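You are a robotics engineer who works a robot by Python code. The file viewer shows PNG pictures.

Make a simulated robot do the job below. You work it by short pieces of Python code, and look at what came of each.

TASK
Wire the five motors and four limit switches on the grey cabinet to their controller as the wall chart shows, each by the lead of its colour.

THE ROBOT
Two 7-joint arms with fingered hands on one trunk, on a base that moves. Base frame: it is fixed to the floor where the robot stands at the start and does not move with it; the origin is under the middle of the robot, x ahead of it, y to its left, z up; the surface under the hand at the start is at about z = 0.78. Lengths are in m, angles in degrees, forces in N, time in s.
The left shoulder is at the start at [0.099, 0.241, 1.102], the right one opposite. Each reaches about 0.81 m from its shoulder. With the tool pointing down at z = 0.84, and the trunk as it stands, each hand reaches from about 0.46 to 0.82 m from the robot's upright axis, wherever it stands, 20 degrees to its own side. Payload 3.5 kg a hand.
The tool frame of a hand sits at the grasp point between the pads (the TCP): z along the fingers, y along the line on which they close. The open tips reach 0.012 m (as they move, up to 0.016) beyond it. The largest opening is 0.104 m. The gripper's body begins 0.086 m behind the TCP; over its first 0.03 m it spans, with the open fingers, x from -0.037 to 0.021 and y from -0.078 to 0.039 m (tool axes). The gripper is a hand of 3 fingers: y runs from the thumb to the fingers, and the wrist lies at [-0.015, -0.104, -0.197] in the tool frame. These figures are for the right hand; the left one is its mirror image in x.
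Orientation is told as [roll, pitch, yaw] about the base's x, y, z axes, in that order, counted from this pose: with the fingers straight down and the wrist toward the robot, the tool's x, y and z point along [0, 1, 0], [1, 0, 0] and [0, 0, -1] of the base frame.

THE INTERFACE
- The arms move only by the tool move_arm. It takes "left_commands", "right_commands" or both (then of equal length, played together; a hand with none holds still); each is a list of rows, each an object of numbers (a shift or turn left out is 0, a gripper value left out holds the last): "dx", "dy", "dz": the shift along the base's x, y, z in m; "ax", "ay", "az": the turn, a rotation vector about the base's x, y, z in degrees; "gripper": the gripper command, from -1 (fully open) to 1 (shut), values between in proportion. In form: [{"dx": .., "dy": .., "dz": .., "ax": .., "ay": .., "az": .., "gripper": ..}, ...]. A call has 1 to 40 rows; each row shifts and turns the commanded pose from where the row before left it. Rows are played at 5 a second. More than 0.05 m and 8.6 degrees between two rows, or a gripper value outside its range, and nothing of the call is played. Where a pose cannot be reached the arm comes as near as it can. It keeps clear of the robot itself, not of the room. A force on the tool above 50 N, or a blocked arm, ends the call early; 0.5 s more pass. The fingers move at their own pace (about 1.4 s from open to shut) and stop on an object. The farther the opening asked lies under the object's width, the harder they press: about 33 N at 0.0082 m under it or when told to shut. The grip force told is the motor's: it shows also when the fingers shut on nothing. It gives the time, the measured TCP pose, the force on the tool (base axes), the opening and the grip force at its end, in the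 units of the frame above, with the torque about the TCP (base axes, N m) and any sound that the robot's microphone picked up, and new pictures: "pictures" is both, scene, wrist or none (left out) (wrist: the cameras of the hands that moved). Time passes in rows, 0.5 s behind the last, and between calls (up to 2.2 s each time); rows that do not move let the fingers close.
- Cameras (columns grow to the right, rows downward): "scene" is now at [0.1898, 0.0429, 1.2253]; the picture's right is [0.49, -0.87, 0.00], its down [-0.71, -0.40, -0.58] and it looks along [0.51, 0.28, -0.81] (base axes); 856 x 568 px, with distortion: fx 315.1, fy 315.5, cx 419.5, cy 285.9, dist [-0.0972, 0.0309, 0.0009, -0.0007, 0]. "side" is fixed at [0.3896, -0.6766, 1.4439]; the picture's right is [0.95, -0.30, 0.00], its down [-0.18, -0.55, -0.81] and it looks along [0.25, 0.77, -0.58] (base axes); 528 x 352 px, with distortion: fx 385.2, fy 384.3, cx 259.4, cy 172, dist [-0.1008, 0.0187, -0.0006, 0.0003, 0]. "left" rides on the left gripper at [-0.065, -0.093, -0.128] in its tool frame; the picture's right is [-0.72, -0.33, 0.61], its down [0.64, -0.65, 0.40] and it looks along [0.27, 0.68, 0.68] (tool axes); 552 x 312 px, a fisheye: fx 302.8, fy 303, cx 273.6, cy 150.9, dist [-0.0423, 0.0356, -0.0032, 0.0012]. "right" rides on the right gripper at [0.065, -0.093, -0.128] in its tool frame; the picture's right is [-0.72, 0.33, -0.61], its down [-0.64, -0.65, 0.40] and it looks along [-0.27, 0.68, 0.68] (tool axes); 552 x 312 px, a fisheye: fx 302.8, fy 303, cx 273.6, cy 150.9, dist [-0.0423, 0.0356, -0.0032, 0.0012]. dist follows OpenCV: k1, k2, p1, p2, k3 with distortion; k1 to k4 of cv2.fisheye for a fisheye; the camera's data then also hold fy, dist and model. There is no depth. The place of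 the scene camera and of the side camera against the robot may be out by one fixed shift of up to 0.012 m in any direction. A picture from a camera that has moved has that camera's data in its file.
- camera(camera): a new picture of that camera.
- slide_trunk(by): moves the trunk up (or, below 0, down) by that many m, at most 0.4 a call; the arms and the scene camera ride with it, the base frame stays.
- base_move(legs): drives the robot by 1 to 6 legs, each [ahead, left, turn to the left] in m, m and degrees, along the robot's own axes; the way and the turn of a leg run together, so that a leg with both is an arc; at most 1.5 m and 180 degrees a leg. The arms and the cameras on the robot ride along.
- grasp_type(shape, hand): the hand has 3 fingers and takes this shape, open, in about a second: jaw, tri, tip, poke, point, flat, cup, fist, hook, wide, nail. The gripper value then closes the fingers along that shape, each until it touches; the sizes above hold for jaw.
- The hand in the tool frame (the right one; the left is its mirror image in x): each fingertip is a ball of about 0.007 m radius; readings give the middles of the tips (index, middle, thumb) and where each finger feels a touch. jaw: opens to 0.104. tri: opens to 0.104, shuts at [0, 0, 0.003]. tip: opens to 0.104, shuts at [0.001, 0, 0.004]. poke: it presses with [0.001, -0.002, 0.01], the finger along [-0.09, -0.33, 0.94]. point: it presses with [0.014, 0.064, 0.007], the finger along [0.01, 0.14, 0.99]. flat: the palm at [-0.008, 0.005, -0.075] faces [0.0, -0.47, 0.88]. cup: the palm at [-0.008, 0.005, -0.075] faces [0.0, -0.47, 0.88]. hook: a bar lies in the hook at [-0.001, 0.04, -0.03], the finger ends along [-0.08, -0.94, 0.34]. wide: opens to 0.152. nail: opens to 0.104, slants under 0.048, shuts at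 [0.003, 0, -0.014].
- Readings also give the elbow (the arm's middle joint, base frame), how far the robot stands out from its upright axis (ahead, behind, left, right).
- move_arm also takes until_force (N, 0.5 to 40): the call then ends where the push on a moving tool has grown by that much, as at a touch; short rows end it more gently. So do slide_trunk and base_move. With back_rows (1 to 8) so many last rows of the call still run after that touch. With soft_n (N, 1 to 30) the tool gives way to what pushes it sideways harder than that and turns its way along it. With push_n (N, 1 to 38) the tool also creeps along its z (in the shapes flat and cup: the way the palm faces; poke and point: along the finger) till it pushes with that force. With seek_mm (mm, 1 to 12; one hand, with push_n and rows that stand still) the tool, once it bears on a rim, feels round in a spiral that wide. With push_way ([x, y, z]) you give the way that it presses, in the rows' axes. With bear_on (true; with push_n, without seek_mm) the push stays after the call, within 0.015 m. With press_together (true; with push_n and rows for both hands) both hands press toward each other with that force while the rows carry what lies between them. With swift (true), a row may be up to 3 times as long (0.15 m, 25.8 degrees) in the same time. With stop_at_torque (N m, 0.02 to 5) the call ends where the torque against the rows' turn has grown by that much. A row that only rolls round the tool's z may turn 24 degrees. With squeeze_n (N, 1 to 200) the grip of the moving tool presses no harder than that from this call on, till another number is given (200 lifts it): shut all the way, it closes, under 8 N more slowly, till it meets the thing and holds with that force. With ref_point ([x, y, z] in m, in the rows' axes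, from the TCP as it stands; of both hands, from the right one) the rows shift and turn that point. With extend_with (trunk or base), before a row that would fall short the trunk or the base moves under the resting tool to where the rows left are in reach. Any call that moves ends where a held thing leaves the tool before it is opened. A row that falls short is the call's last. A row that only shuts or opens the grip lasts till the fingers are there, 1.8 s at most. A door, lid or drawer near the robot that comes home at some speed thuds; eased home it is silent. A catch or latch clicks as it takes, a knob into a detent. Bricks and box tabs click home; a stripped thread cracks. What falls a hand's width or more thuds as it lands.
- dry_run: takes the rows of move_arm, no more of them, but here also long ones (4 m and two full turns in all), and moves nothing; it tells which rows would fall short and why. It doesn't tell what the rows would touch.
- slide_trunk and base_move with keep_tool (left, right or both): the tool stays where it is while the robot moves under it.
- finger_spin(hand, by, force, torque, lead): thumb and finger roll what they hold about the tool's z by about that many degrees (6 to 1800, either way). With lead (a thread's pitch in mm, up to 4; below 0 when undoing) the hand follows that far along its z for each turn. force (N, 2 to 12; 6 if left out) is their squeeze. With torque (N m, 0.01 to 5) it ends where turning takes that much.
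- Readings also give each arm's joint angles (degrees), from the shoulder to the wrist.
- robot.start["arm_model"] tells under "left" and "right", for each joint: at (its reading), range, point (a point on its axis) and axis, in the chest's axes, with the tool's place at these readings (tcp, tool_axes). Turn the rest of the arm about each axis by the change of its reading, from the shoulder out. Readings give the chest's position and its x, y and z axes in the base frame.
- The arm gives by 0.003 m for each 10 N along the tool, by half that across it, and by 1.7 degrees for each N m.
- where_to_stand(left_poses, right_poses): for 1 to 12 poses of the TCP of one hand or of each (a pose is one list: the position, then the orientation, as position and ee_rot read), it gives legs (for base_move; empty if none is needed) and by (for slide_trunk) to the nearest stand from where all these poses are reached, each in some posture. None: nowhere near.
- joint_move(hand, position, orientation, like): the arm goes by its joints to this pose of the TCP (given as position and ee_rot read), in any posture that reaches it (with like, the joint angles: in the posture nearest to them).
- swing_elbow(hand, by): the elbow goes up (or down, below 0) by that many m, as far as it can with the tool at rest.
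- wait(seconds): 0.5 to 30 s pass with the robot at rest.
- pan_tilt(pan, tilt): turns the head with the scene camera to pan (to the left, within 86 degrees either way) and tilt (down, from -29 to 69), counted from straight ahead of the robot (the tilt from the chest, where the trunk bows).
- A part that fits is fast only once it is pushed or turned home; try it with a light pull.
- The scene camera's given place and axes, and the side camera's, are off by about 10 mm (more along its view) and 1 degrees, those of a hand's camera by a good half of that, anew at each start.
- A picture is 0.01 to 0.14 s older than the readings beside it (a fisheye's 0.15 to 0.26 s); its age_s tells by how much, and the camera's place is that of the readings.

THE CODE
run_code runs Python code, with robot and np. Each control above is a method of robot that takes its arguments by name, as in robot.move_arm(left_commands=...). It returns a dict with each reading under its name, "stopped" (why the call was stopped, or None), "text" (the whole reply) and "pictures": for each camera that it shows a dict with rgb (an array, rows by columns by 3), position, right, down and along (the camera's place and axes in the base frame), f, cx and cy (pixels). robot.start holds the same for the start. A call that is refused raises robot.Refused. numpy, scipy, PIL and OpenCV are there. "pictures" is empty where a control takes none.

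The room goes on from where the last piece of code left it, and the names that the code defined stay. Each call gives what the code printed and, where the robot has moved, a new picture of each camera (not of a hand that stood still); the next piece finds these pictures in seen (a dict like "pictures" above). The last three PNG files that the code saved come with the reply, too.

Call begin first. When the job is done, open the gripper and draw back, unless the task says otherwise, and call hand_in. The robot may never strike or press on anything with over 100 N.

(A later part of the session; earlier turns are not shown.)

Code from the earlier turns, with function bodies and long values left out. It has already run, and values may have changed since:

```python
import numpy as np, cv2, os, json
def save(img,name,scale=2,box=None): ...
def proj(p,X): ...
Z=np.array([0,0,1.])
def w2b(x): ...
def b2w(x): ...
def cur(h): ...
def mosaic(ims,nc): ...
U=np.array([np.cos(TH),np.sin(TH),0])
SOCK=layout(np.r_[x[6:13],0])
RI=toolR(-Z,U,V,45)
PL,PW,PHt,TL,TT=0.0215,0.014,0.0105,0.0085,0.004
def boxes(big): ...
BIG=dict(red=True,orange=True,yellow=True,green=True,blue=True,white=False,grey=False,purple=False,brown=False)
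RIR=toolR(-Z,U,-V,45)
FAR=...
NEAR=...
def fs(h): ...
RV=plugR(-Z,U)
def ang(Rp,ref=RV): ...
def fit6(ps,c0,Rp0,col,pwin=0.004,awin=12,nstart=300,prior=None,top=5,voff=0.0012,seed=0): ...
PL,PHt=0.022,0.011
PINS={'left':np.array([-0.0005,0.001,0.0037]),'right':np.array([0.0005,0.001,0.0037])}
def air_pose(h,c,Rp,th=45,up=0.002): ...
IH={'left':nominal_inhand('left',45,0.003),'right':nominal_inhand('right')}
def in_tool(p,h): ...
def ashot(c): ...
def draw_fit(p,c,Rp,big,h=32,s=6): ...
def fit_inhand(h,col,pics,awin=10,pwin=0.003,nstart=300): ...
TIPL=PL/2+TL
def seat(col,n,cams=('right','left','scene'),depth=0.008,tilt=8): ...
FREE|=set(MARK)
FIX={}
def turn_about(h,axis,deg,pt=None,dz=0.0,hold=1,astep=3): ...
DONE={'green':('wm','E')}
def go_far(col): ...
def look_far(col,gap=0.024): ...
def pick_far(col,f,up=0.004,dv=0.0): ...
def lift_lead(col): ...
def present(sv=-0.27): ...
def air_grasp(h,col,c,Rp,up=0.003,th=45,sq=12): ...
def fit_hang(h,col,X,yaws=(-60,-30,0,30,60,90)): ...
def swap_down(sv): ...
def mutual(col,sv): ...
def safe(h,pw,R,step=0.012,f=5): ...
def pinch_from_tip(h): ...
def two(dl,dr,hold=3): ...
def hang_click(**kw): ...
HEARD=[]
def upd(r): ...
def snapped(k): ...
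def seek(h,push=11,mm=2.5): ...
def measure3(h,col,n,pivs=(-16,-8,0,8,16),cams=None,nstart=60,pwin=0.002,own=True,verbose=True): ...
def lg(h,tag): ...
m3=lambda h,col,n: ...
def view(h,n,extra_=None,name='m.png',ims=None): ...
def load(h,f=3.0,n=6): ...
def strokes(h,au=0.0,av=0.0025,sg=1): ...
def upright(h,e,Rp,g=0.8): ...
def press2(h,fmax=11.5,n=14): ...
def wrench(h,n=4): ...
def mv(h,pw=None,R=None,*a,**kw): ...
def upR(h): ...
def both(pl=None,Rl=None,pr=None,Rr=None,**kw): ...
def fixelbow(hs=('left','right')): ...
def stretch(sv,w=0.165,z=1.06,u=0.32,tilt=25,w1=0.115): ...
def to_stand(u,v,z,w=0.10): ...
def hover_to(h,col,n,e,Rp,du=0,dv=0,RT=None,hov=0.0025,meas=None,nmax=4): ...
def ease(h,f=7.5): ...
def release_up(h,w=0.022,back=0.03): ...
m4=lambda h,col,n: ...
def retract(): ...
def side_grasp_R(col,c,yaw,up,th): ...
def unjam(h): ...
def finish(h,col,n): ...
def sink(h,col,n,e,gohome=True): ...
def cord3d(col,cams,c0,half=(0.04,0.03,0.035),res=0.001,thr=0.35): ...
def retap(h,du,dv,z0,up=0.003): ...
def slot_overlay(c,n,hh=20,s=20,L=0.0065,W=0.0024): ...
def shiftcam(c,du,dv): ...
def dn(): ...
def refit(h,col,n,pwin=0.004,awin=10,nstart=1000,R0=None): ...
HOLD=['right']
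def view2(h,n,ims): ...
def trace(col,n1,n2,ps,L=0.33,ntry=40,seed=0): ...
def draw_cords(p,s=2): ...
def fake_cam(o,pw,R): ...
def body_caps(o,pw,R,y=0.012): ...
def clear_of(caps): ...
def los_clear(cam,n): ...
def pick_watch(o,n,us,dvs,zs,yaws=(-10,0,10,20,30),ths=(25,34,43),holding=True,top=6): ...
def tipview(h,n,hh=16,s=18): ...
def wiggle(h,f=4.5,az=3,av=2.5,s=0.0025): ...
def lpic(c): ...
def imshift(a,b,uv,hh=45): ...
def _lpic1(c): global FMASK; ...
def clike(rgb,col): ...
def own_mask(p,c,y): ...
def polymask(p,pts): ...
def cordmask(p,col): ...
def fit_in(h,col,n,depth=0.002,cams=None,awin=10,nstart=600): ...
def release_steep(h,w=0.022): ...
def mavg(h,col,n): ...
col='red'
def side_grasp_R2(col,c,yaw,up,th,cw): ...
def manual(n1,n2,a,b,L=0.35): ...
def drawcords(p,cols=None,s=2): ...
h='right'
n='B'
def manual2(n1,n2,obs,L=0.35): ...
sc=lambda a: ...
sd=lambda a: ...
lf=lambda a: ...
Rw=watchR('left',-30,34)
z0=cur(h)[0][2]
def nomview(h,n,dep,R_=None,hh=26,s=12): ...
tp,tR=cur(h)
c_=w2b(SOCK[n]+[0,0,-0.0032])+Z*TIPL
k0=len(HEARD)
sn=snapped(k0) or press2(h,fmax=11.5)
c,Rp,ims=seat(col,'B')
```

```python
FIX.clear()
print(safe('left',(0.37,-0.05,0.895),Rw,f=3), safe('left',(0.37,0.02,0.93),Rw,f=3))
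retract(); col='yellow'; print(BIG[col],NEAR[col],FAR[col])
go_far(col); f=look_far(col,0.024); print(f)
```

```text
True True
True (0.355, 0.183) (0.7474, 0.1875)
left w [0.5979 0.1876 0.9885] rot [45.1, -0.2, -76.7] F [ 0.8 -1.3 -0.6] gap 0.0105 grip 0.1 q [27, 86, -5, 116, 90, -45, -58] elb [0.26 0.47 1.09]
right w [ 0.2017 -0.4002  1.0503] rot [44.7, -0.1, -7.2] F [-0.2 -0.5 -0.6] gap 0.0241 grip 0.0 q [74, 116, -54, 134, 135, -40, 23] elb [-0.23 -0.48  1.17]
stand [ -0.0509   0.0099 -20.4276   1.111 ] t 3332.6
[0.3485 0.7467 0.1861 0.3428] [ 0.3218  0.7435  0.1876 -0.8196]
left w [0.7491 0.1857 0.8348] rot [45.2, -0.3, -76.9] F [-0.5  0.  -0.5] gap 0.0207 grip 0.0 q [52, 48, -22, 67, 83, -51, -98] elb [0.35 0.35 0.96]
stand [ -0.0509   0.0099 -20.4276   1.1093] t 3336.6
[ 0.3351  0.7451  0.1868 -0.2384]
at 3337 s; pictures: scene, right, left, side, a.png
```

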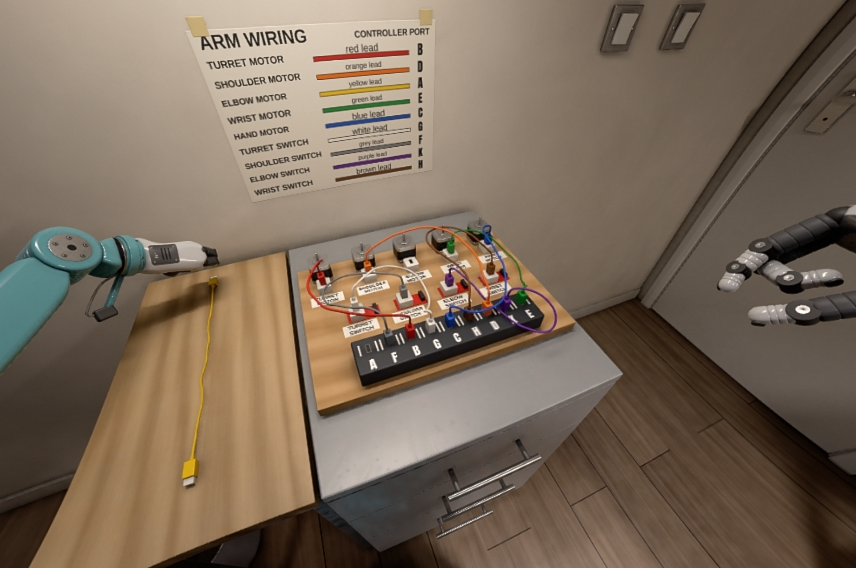

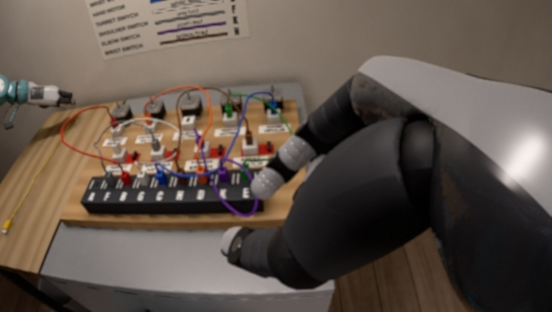

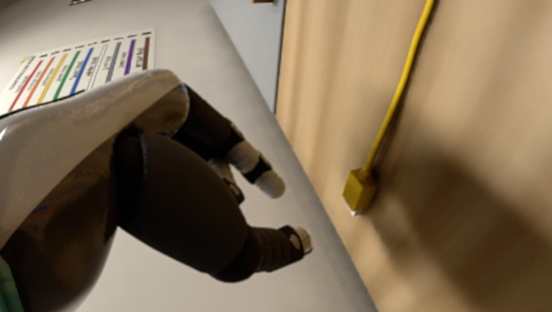

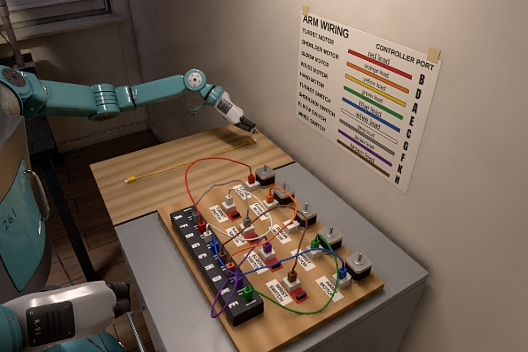

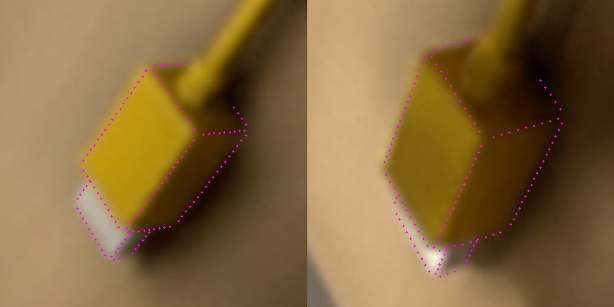

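```python
sv=-0.27
ok=pick_far(col,f,up=0.004,dv=0); print(ok)
if ok:
    lift_lead(col); present(sv=sv)
```

```text
left p [0.7373 0.1876 0.7919] F [-0.1  0.   1.7] gap 0.0238 grip 0.1 tips [0.0, 0.0187, 0.0043] [-0.0002, -0.0203, 0.0034] touch [[-0.0027, 0.0204, 0.0133], None, [-0.0027, -0.0234, 0.0123]]
left p [0.7367 0.1883 0.807 ] F [-0.1 -0.2  0.4] gap 0.0132 grip 4.7 tips [-0.0014, 0.0107, 0.0042] [0.0002, -0.0153, 0.0024] touch [[-0.0011, 0.0057, 0.0038], None, [0.0003, -0.009, 0.0024]]
True
left p [0.4995 0.1688 1.2898] F [-0.2 -0.2 -0.2] gap 0.0118 grip 5.4 tips [-0.0014, 0.0107, 0.0042] [-0.0009, -0.0148, 0.0032] touch [[-0.001, 0.0059, 0.0034], None, [-0.0009, -0.0089, 0.0029]]
left w [ 0.332  -0.1697  1.2792] rot [-0.1, -0.4, 13.3] F [-0.1 -0.5  0. ] gap 0.011 grip 4.5 q [101, 24, -63, 98, 64, -106, 63] elb [0.15 0.08 1.34]
right w [ 0.3283 -0.419   0.9804] rot [44.9, -0.2, 13.2] F [0.7 0.3 0. ] gap 0.0306 grip 0.2 q [43, 54, -58, 104, 61, -30, 58] elb [ 0.01 -0.74  1.14]
stand [-0.1812 -0.2699  0.3724  1.2914] t 3377.1
at 3377 s; pictures: scene, right, left, side
```

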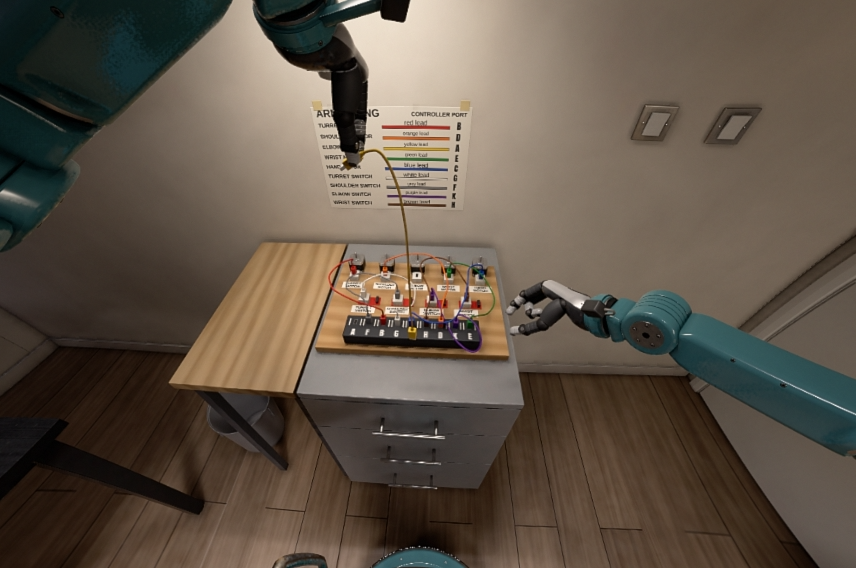

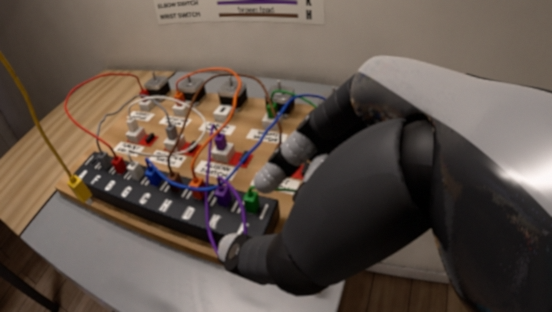

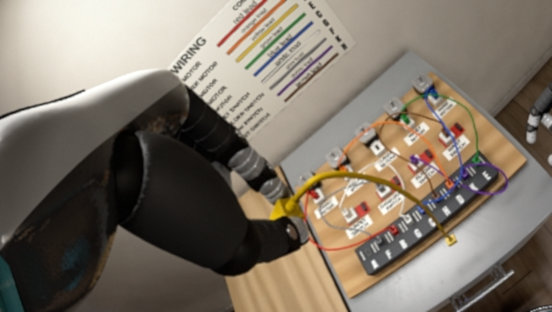

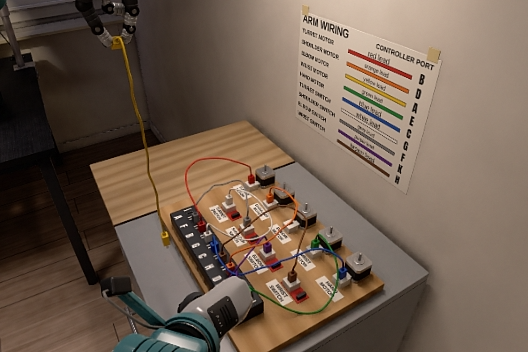

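```python
X=hang_click(right=(79,188),scene=(412,332),left=(451,240))
c,Rp,ims=fit_hang('right',col,X); save(np.hstack(ims),'m.png',1.5)
```

```text
[ 0.3313 -0.2316  0.9296] [array([ 0.3, -0.2]), array([-0.4, -0.1]), array([ 0.5, -0.1])]
[ 0.3296 -0.2267  0.9279] [ 1.1 -3.5 84.6] [(0.276, -95.3), (0.276, 84.5), (0.276, 84.5), (0.108, -13.3)] [1.1 1.1]
at 3381 s; pictures: scene, right, side, m.png
```

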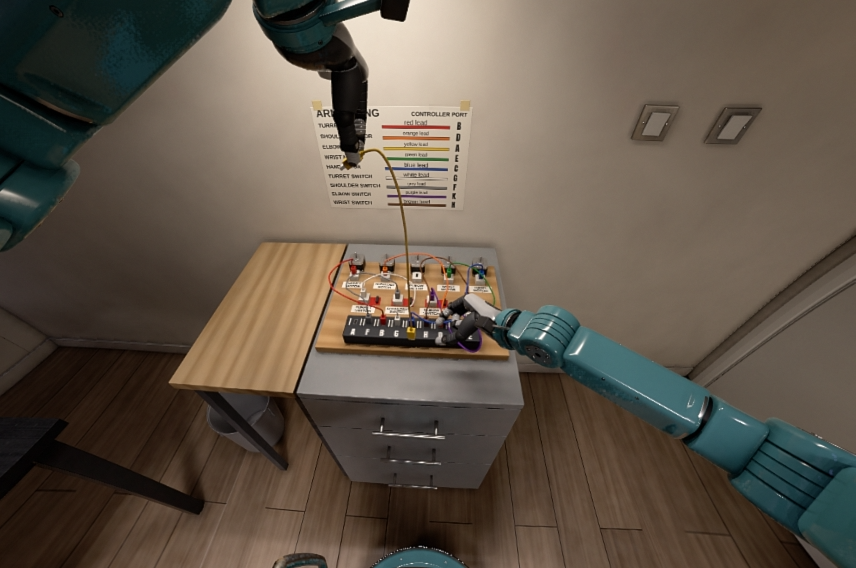

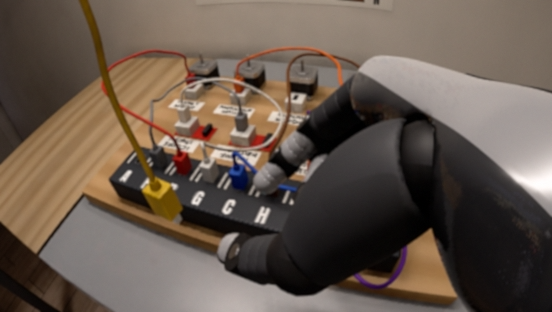

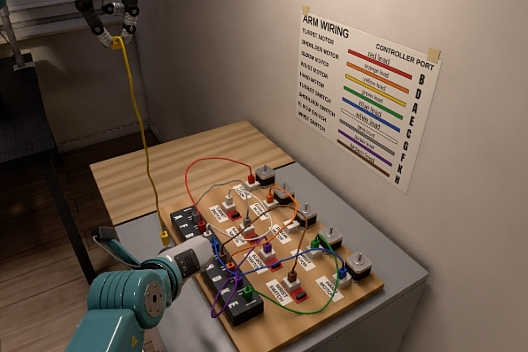

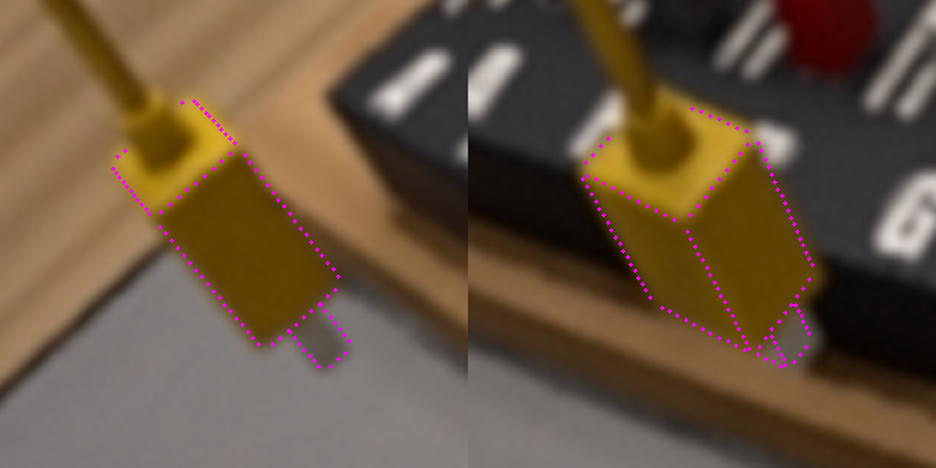

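```python
ok,ims=side_grasp_R2(col,c,-95,0.007,55,cw=(0.405,-0.335,0.965)); print(ok); save(mosaic(ims,5),'m.png',1); fs('right')
```

```text
[ 0.4014 -0.3321  0.9634] [   1.9   -3.5 -100.6] [(0.29, -100.6), (0.29, -100.5), (0.289, -100.6)] [ 0.3 -1.6]
near [-1.3 -2.1  0.4] [ -0.2  -5.2 -99.8] 0.248
err mm [ 0.9 -1.6 -0.6] 0.15
right p [ 0.3988 -0.3344  0.975 ] F [ 0.  -0.2  0.1] gap 0.0129 grip 11.8 tips [0.0006, 0.0121, 0.0047] [0.0008, -0.0117, 0.0019] touch [[0.001, 0.0078, 0.0027], None, [0.0008, -0.0061, 0.0026]]
True
True
right p [ 0.3195 -0.3604  1.0187] F [ 0.3 -0.7 -1.1] gap 0.0113 grip 11.4 tips [0.0006, 0.0121, 0.0047] [-0.0003, -0.0121, 0.0032] touch [[0.0006, 0.0075, 0.003], None, [0.0002, -0.0064, 0.0031]]
at 3417 s; pictures: scene, right, left, side, m.png
```

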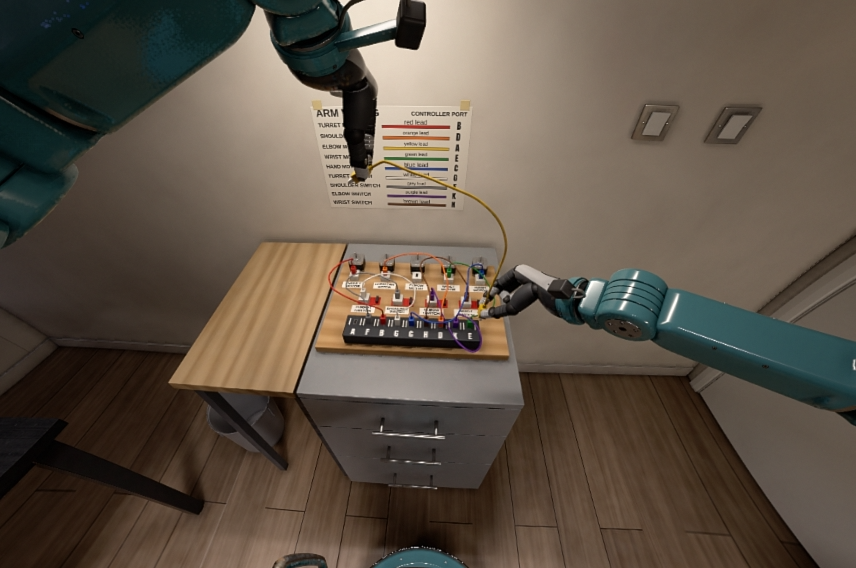

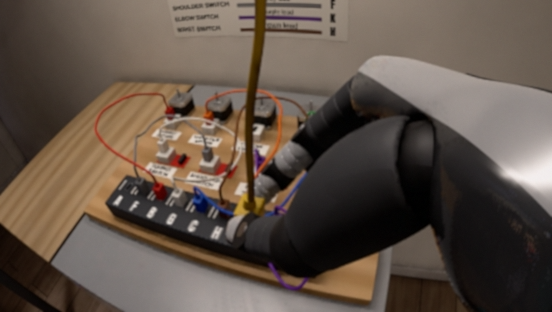

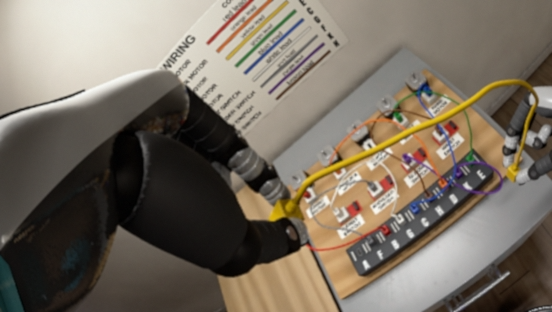

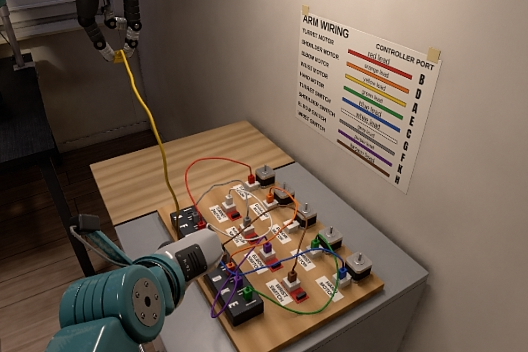

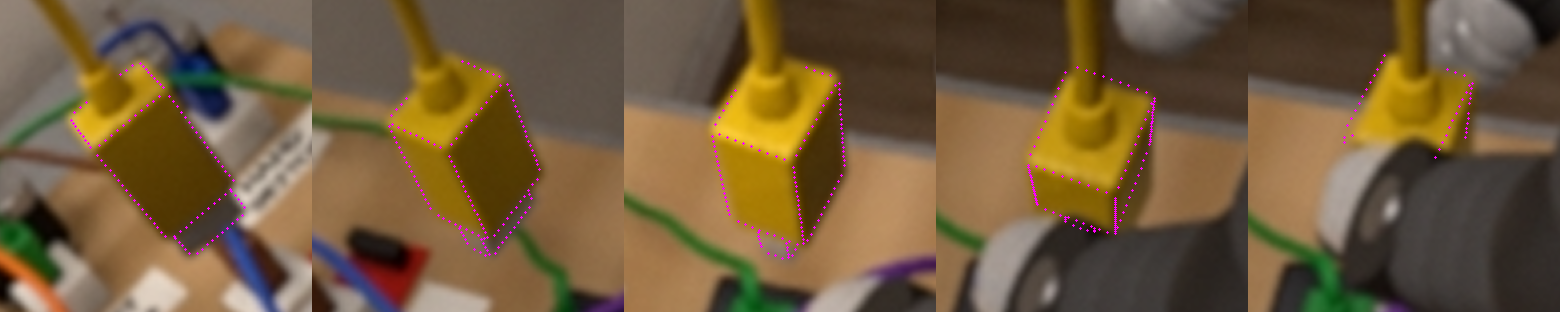

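```python
swap_down(sv)
```

```text
right p [ 0.3001 -0.36    1.2885] F [ 0.2 -0.  -0.2] gap 0.0113 grip 12.0 tips [0.0006, 0.0121, 0.0047] [-0.0003, -0.0121, 0.0032] touch [[0.0018, 0.0088, 0.0033], None, [0.0003, -0.0071, 0.0029]]
right p [ 0.3003 -0.3596  1.2887] F [-0.  -0.  -0.3] gap 0.0113 grip 12.1 tips [0.0006, 0.0121, 0.0047] [0.0011, -0.0127, 0.0035] touch [[0.0012, 0.0081, 0.003], None, [0.0014, -0.0069, 0.0026]]
at 3437 s; pictures: scene, right, left, side
```

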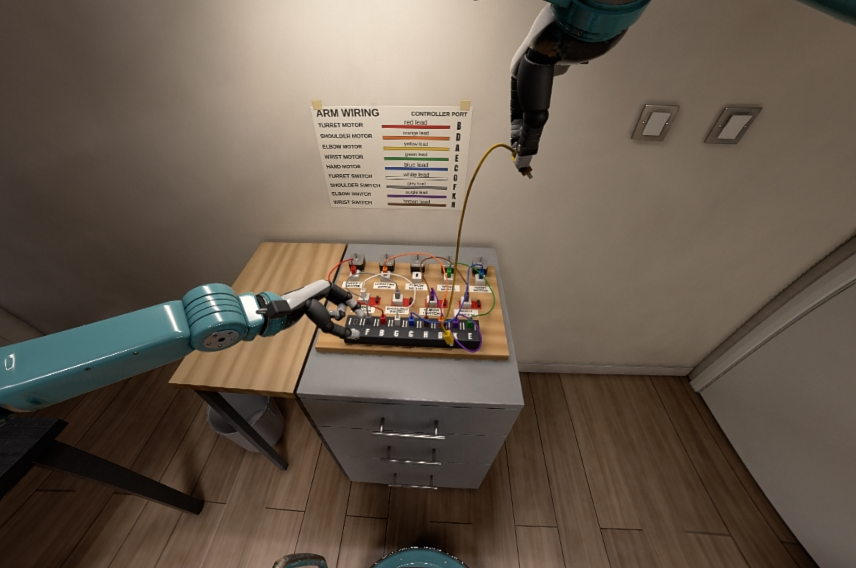

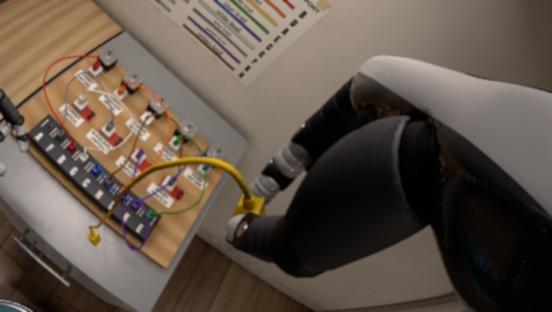

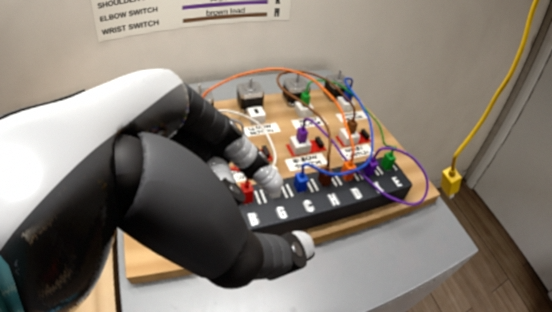

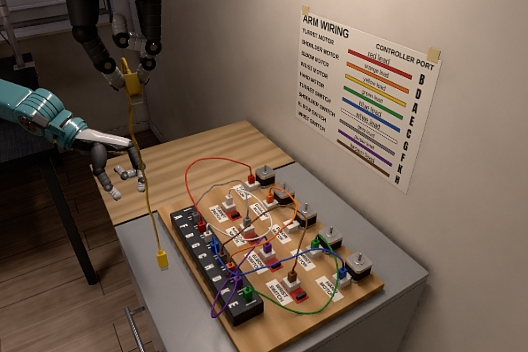

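```python
X=hang_click(left=(451,182),scene=(449,339),right=(95,237))
c,Rp,ims=fit_hang('left',col,X); save(np.hstack(ims),'m.png',1.5)
```

```text
[ 0.3035 -0.303   0.9534] [array([-1. ,  1.6]), array([ 0.1, -1.6]), array([-0.3,  1.4])]
[ 0.3038 -0.3038  0.9548] [-25.7   0.7  -2.8] [(0.269, -2.8), (0.267, -3.1), (0.258, -2.6), (0.256, -4.0)] [-1.1  0.2]
at 3441 s; pictures: scene, left, side, m.png
```

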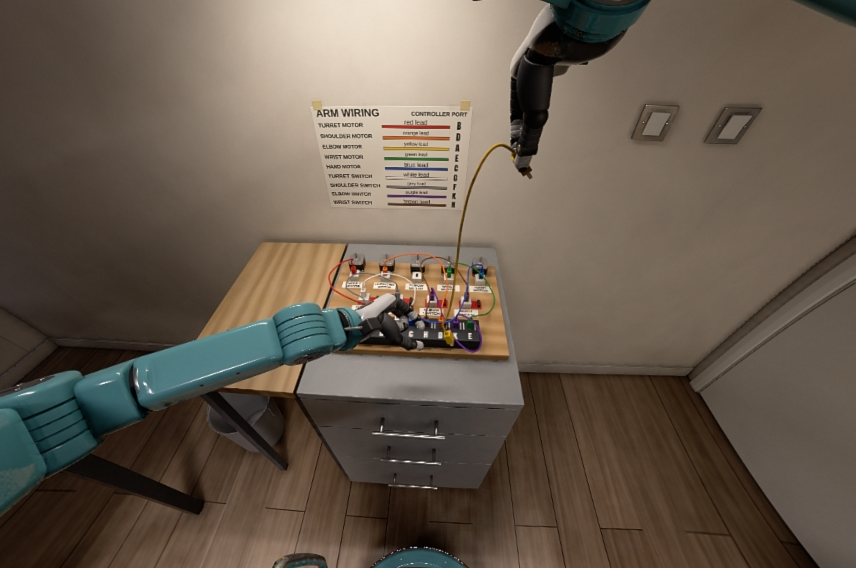

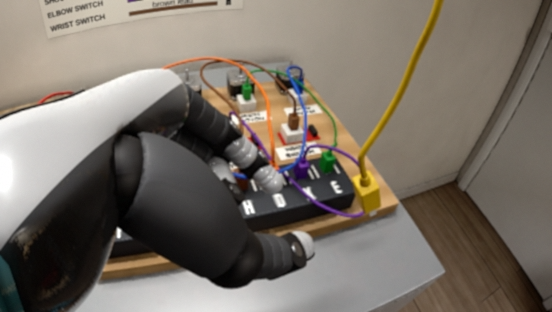

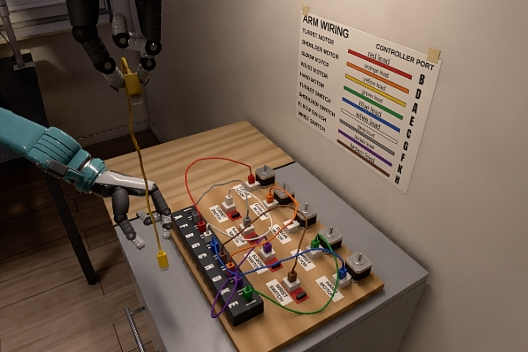

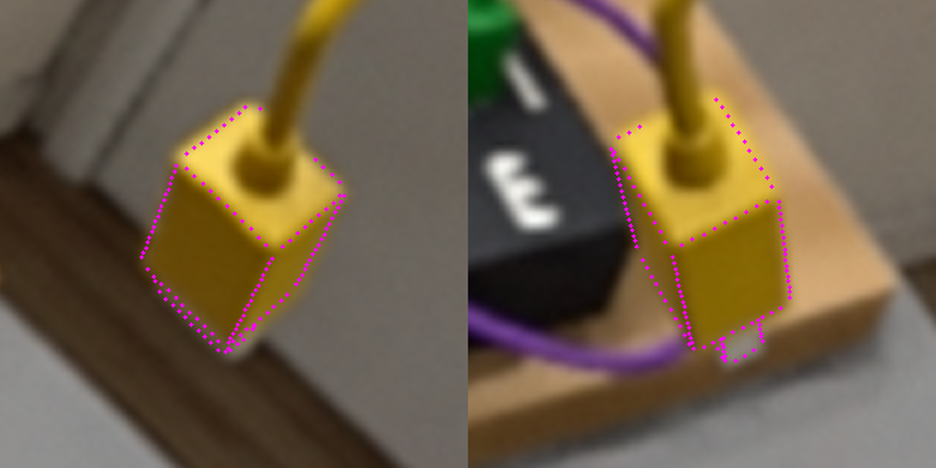

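```python
ok,ims=air_grasp('left',col,c,Rp,up=0.006,th=52); print(ok)
if ok:
    ims2=mutual(col,sv); save(mosaic(ims+[cv2.resize(i_,(312,312)) for i_ in ims2],3),'m.png',1.1)
elif ims: save(np.hstack(ims),'m.png',1.2)
fs('left'); fs('right')
```

```text
near [-0.4  1.1 -2.3] [-26.1  -0.1  -6.6] 0.26
err mm [2.6 0.2 3.1] 0.308
left p [ 0.305  -0.2968  0.9601] F [-0.  -0.2  0.2] gap 0.0091 grip 12.2 tips [-0.0033, 0.0096, 0.0043] [0.0004, -0.0142, 0.0031] touch [[-0.0017, 0.0066, 0.0044], None, [0.0004, -0.0087, 0.0025]]
True
left in hand: centre (uvz mm from TCP) [-1.4 -2.6 -7.8] angles [-4.9  0.6 -5.5] tip [ -1.7  -4.2 -27.2] [0.214, 0.209, 0.207, 0.19] [-0.2 -0.7 -0.  -0.2]
right in hand: centre (uvz mm from TCP) [ 1.5  3.4 -7.1] angles [  1.1  18.9 -10.2] tip [ -4.8   4.3 -25.6] [-0.064, -0.066, -0.069, -0.124] [-0.  -0.5 -1.6  0.5]
left p [ 0.3003 -0.2211  1.0075] F [0.3 0.  0.1] gap 0.009 grip 12.0 tips [-0.0033, 0.0096, 0.0043] [-0.0006, -0.0141, 0.0026] touch [[-0.0007, 0.0067, 0.0031], None, [-0.0013, -0.008, 0.0027]]
right p [ 0.3199 -0.32    1.0667] F [-0.   0.   0.1] gap 0.0113 grip 11.5 tips [0.0006, 0.0121, 0.0047] [0.0011, -0.0127, 0.0035] touch [[0.0006, 0.0079, 0.003], None, [0.0004, -0.0068, 0.0023]]
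at 3454 s; pictures: scene, right, left, side, m.png
```

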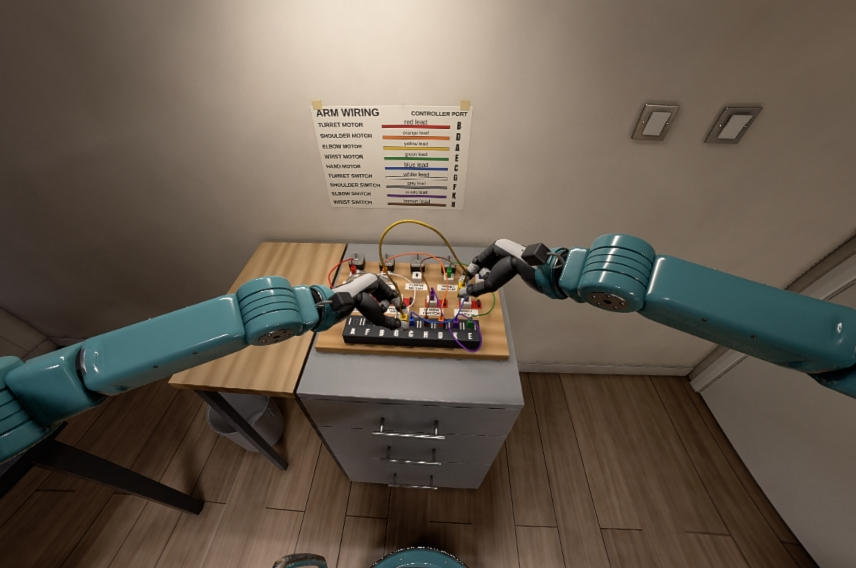

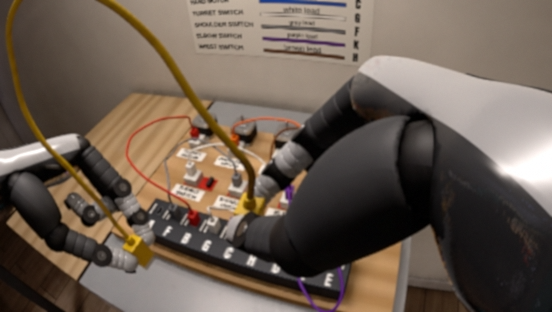

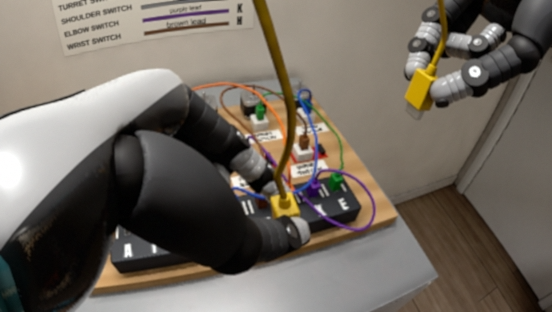

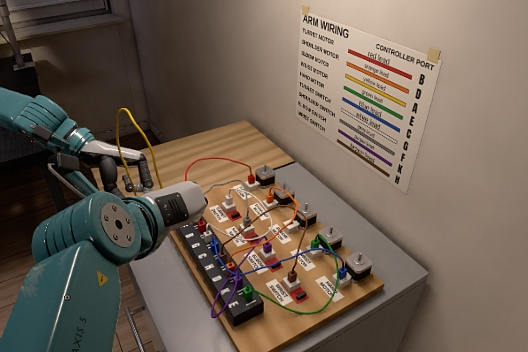

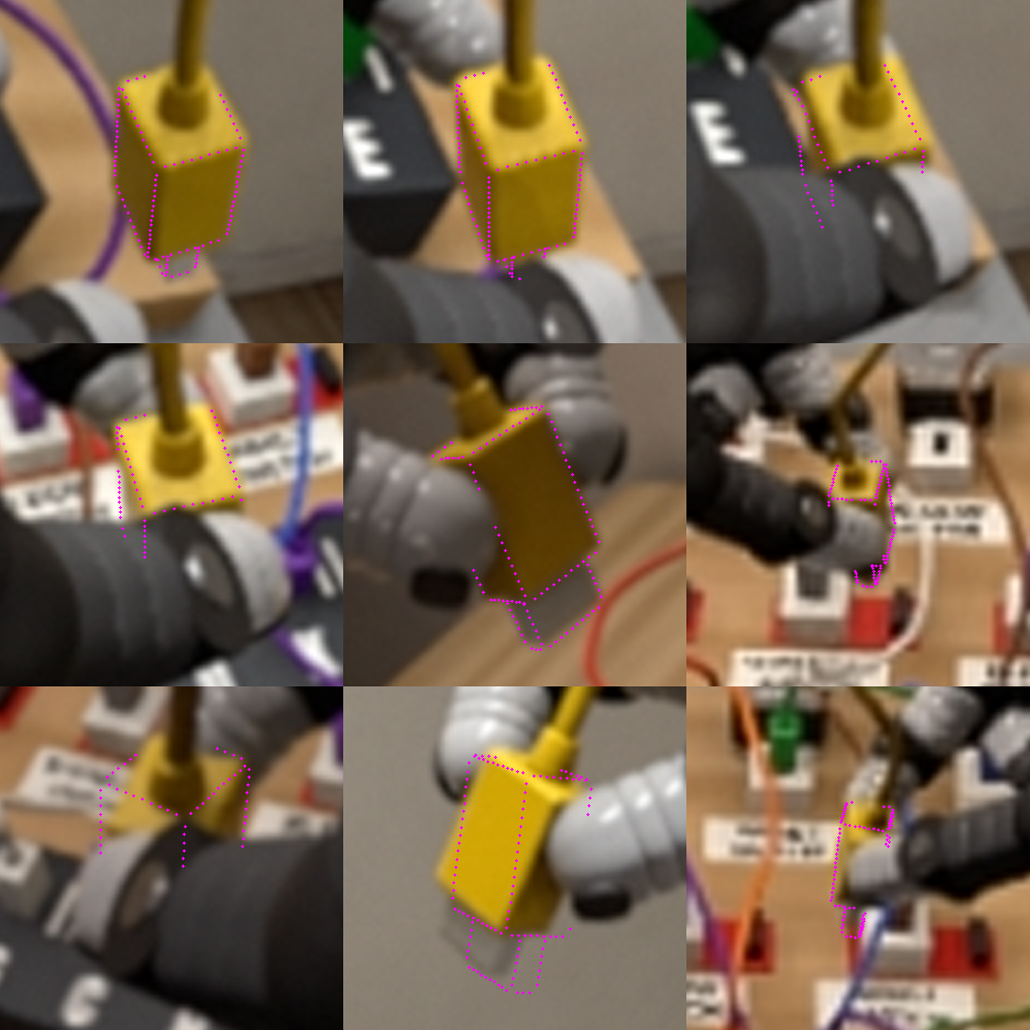

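```python
Rn=air_pose('right',np.zeros(3),RV,55,0.007); IH['right']=(-Rn[1].T@Rn[0],Rn[1].T@RV)
print(ang(RIR@IH['right'][1]),b2w(RIR@IH['right'][0]))
B1=[ashot('left'),ashot('scene')]
both((0.27,sv+0.06,1.03),RI,(0.25,sv-0.04,1.05),RIR,hold=4); B2=[ashot('right'),ashot('left'),ashot('scene')]
keep=IH['right']
ims=fit_inhand('right',col,[B2[0],B2[1],B1[0]],nstart=900,awin=12,pwin=0.004); save(np.hstack([cv2.resize(i_,(312,312)) for i_ in ims]),'m.png',1.4); print(pinch_from_tip('right'),pinch_from_tip('left'))
```

```text
[10.  0.  0.] [ 0.001   0.0042 -0.0092]
right in hand: centre (uvz mm from TCP) [ 0.   5.5 -6. ] angles [13.7 15.  -5.6] tip [ -4.7  10.3 -24.3] [-0.016, -0.024, -0.025, -0.027] [-0.3  0.8  0.8 -0.5]
23.823189412213324 24.98599639707673
at 3456 s; pictures: scene, right, left, side, m.png
```

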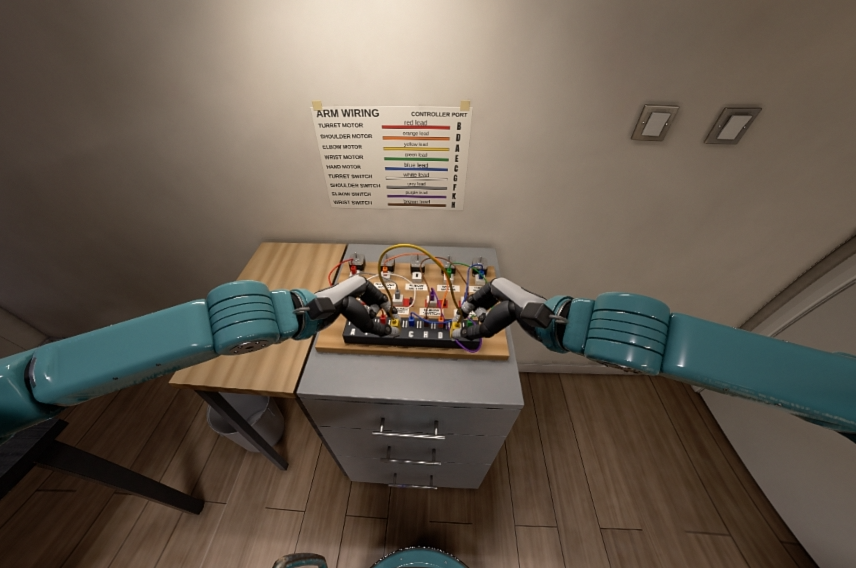

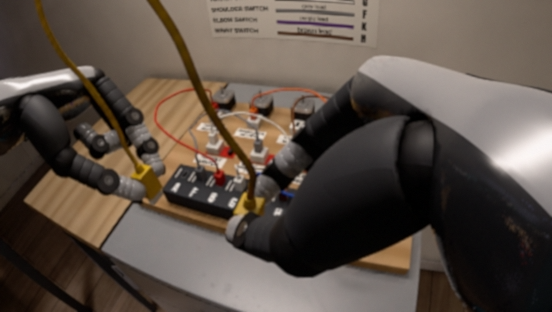

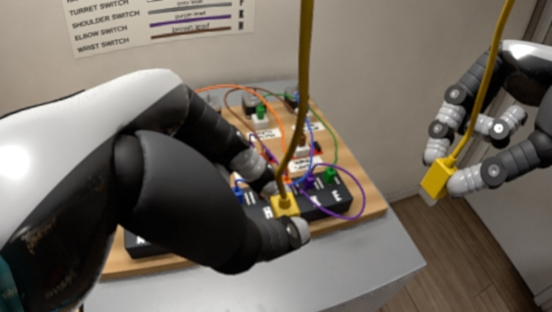

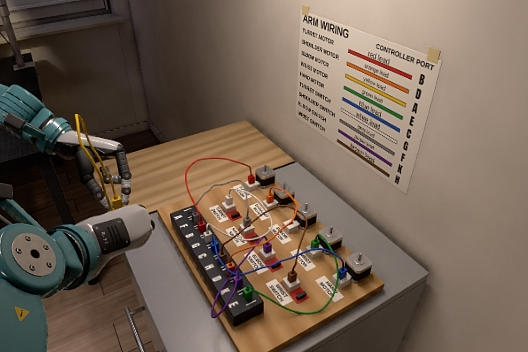

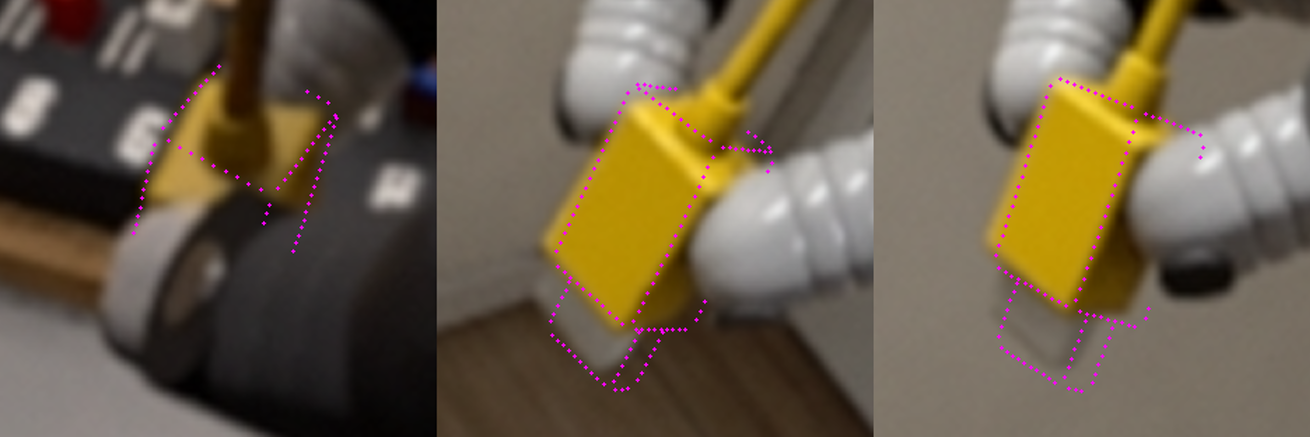

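```python
import types,dis
def gnames(co):
    s={i.argval for i in dis.get_instructions(co) if i.opname=='LOAD_GLOBAL'}
    for k in co.co_consts:
        if isinstance(k,types.CodeType): s|=gnames(k)
    return s
sus={'sc','sd','lf','A','B','top','path','res','Rw','ok','f','X','dep','keep','B1','B2','k0','dd','z0','pw','R','sn','ps','c','Rp','e','ims'}
for k,v in list(globals().items()):
    if isinstance(v,types.FunctionType) and v.__globals__ is globals():
        u=gnames(v.__code__)&sus
        if u: print(k,u)
c0,Rp0=keep
for p in (B2[0],B2[1],B1[0]):
    q=in_tool(p,'right'); o_=fit6([q],c0,Rp0,col,pwin=0.003,awin=10,nstart=300,top=3); print(o_[3][0], ang(RIR@o_[1]))
```

```text
dn {'z0'}
manual {'ps'}
(-0.11, array([-4.3,  4.9,  0.2,  5.3, -5.9,  4.1])) [-13.9  26.7   1.2]
(0.248, array([-15.6,   5.9,  -0.5,   1.6,  -0.9,   0.1])) [6.6 5.3 3.9]
(0.159, array([-16.4,  13.6,  -6.4,   2.2,  -0.4,   0.1])) [8.2 7.2 5.5]
at 3456 s; pictures: none, as the robot has not moved
```

```python
p=B2[0]; hsv=cv2.cvtColor(p['rgb'],cv2.COLOR_RGB2HSV)
for nm,(x,y) in dict(top=(241,208),top2=(258,203),top3=(245,199),neck=(250,203),wood=(120,110),wood2=(380,255),wood3=(195,160),left=(147,183)).items(): print(nm,hsv[y-1:y+2,x-1:x+2].reshape(-1,3).mean(0).round(0))
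L_=clike(p['rgb'],'yellow'); a=np.hstack([p['rgb'][170:250,210:290],np.repeat((L_[170:250,210:290]*255).astype(np.uint8)[...,None],3,2)]); save(a,'m.png',7)
```

```text
top [ 20. 153. 185.]
top2 [ 20. 156. 155.]
top3 [ 21. 192. 144.]
neck [ 19. 254.  63.]
wood [ 7. 48. 28.]
wood2 [ 15. 128. 152.]
wood3 [ 14.  53. 165.]
left [ 20. 249.  82.]
at 3456 s; pictures: m.png
```

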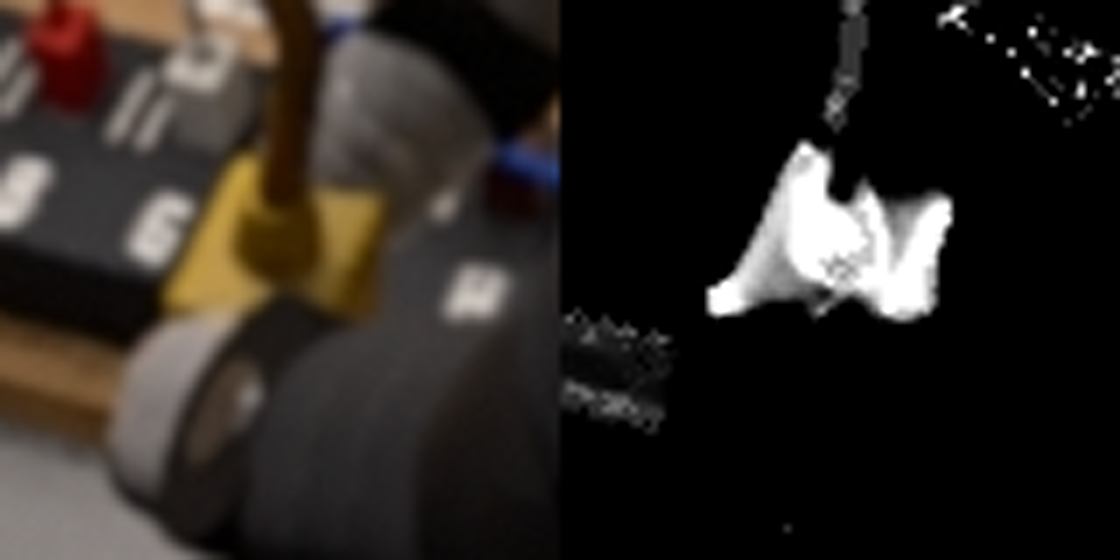

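```python
print(boxes(True))
bc,bh=boxes(True)[0] if len(boxes(True)[0])==2 else (None,None)
own=in_tool(B2[0],'right'); clk=np.array([(244.7,190.7),(264.6,198.1),(232.7,212.4)])
c0,Rp0=keep
lo,hi=np.array(boxes(True)[0][0]),np.array(boxes(True)[0][1])
print(lo,hi,PL,TL,TIPL)
```

```text
[(array([0., 0., 0.]), array([0.011 , 0.007 , 0.0057])), (array([0.0152, 0.    , 0.    ]), array([0.0043, 0.006 , 0.0022]))]
[0. 0. 0.] [0.011  0.007  0.0057] 0.022 0.0085 0.0195
at 3456 s; pictures: none, as the robot has not moved
```

```python
cor=np.array([(-0.011,a_*0.007,b_*0.0057) for a_ in(1,-1) for b_ in (1,-1)])
uv0=proj(own,cor@Rp0.T+c0); idx=[int(np.argmin(np.linalg.norm(uv0-k_,axis=1))) for k_ in clk]; print(uv0.round(1),idx)
def cprior(cc,RR): return np.sum(((proj(own,cor[idx]@RR.T+cc)-clk)/0.6)**2)+((cc[1]+0.0003)/0.0012)**2
pl=[in_tool(p_,'right') for p_ in (B2[1],B1[0])]
c,Rp,cs,res=fit6([own|{'caps':own['caps']}][:0]+pl,c0,Rp0,col,pwin=0.003,awin=8,nstart=700,top=5,voff=0.0015,prior=cprior)
print(res[:3],ang(RIR@Rp),b2w(RIR@c),cprior(c,Rp))
IH['right']=(c,Rp); print(pinch_from_tip('right'))
save(np.hstack([cv2.resize(draw_fit(p_,c_,Rp,True,39,4),(312,312)) for p_,c_ in zip([own]+pl,[c]+cs)]),'m.png',1.4)
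```

```text
[[267.3 199. ]
 [246.7 191.9]
 [257.5 220.4]
 [235.9 212.6]] [1, 0, 3]
[(0.125, array([ 0.1, -0.1,  0.2, -0.1, -1.9,  0.4,  1.4, -3. ])), (0.124, array([ 0.1, -0.1,  0.2, -0.1, -1.9,  0.4,  1.4, -2.9])), (0.108, array([ 0.8, -0.6, -0.1, -0.1, -1.1,  0.4,  1.3, -2.9]))] [ 2.5  0.9 -1.5] [ 0.0009  0.0044 -0.0093] 6.479514441951389
26.560078055086304
at 3456 s; pictures: m.png
```

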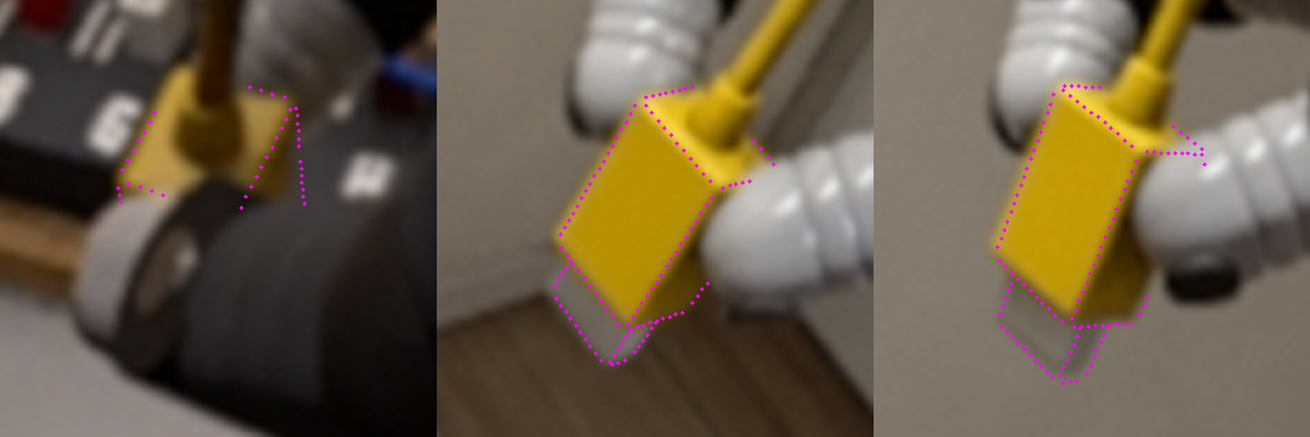

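```python
to_stand(-0.06,-0.155,1.18); FIX.clear()
ps=[ashot(c_) for c_ in ('scene','left','right','side')]
print(drawcords)
A=drawcords(ps[0],None,4)[200*4:420*4,290*4:590*4]; B=drawcords(ps[3],None,4)[120*4:340*4,160*4:380*4]
save(np.hstack([A,B]),'m.png',0.85)
```

```text
left w [ 0.4102 -0.0549  1.1017] rot [-44.9, 0.0, 13.2] F [-0.4  0.2 -1.5] gap 0.009 grip 11.9 q [79, 59, -56, 130, 69, -60, 88] elb [0.19 0.33 1.13]
right w [ 0.4106 -0.2547  1.0987] rot [44.8, 0.0, 13.2] F [-0.2 -0.1 -0.4] gap 0.0135 grip 12.0 q [87, 60, -65, 130, 69, -55, 90] elb [ 0.19 -0.65  1.15]
stand [-0.0596 -0.1561  0.2724  1.1799] t 3463.5
<function drawcords at 0x7f42a8b24b80>
at 3463 s; pictures: scene, right, left, side, m.png
```

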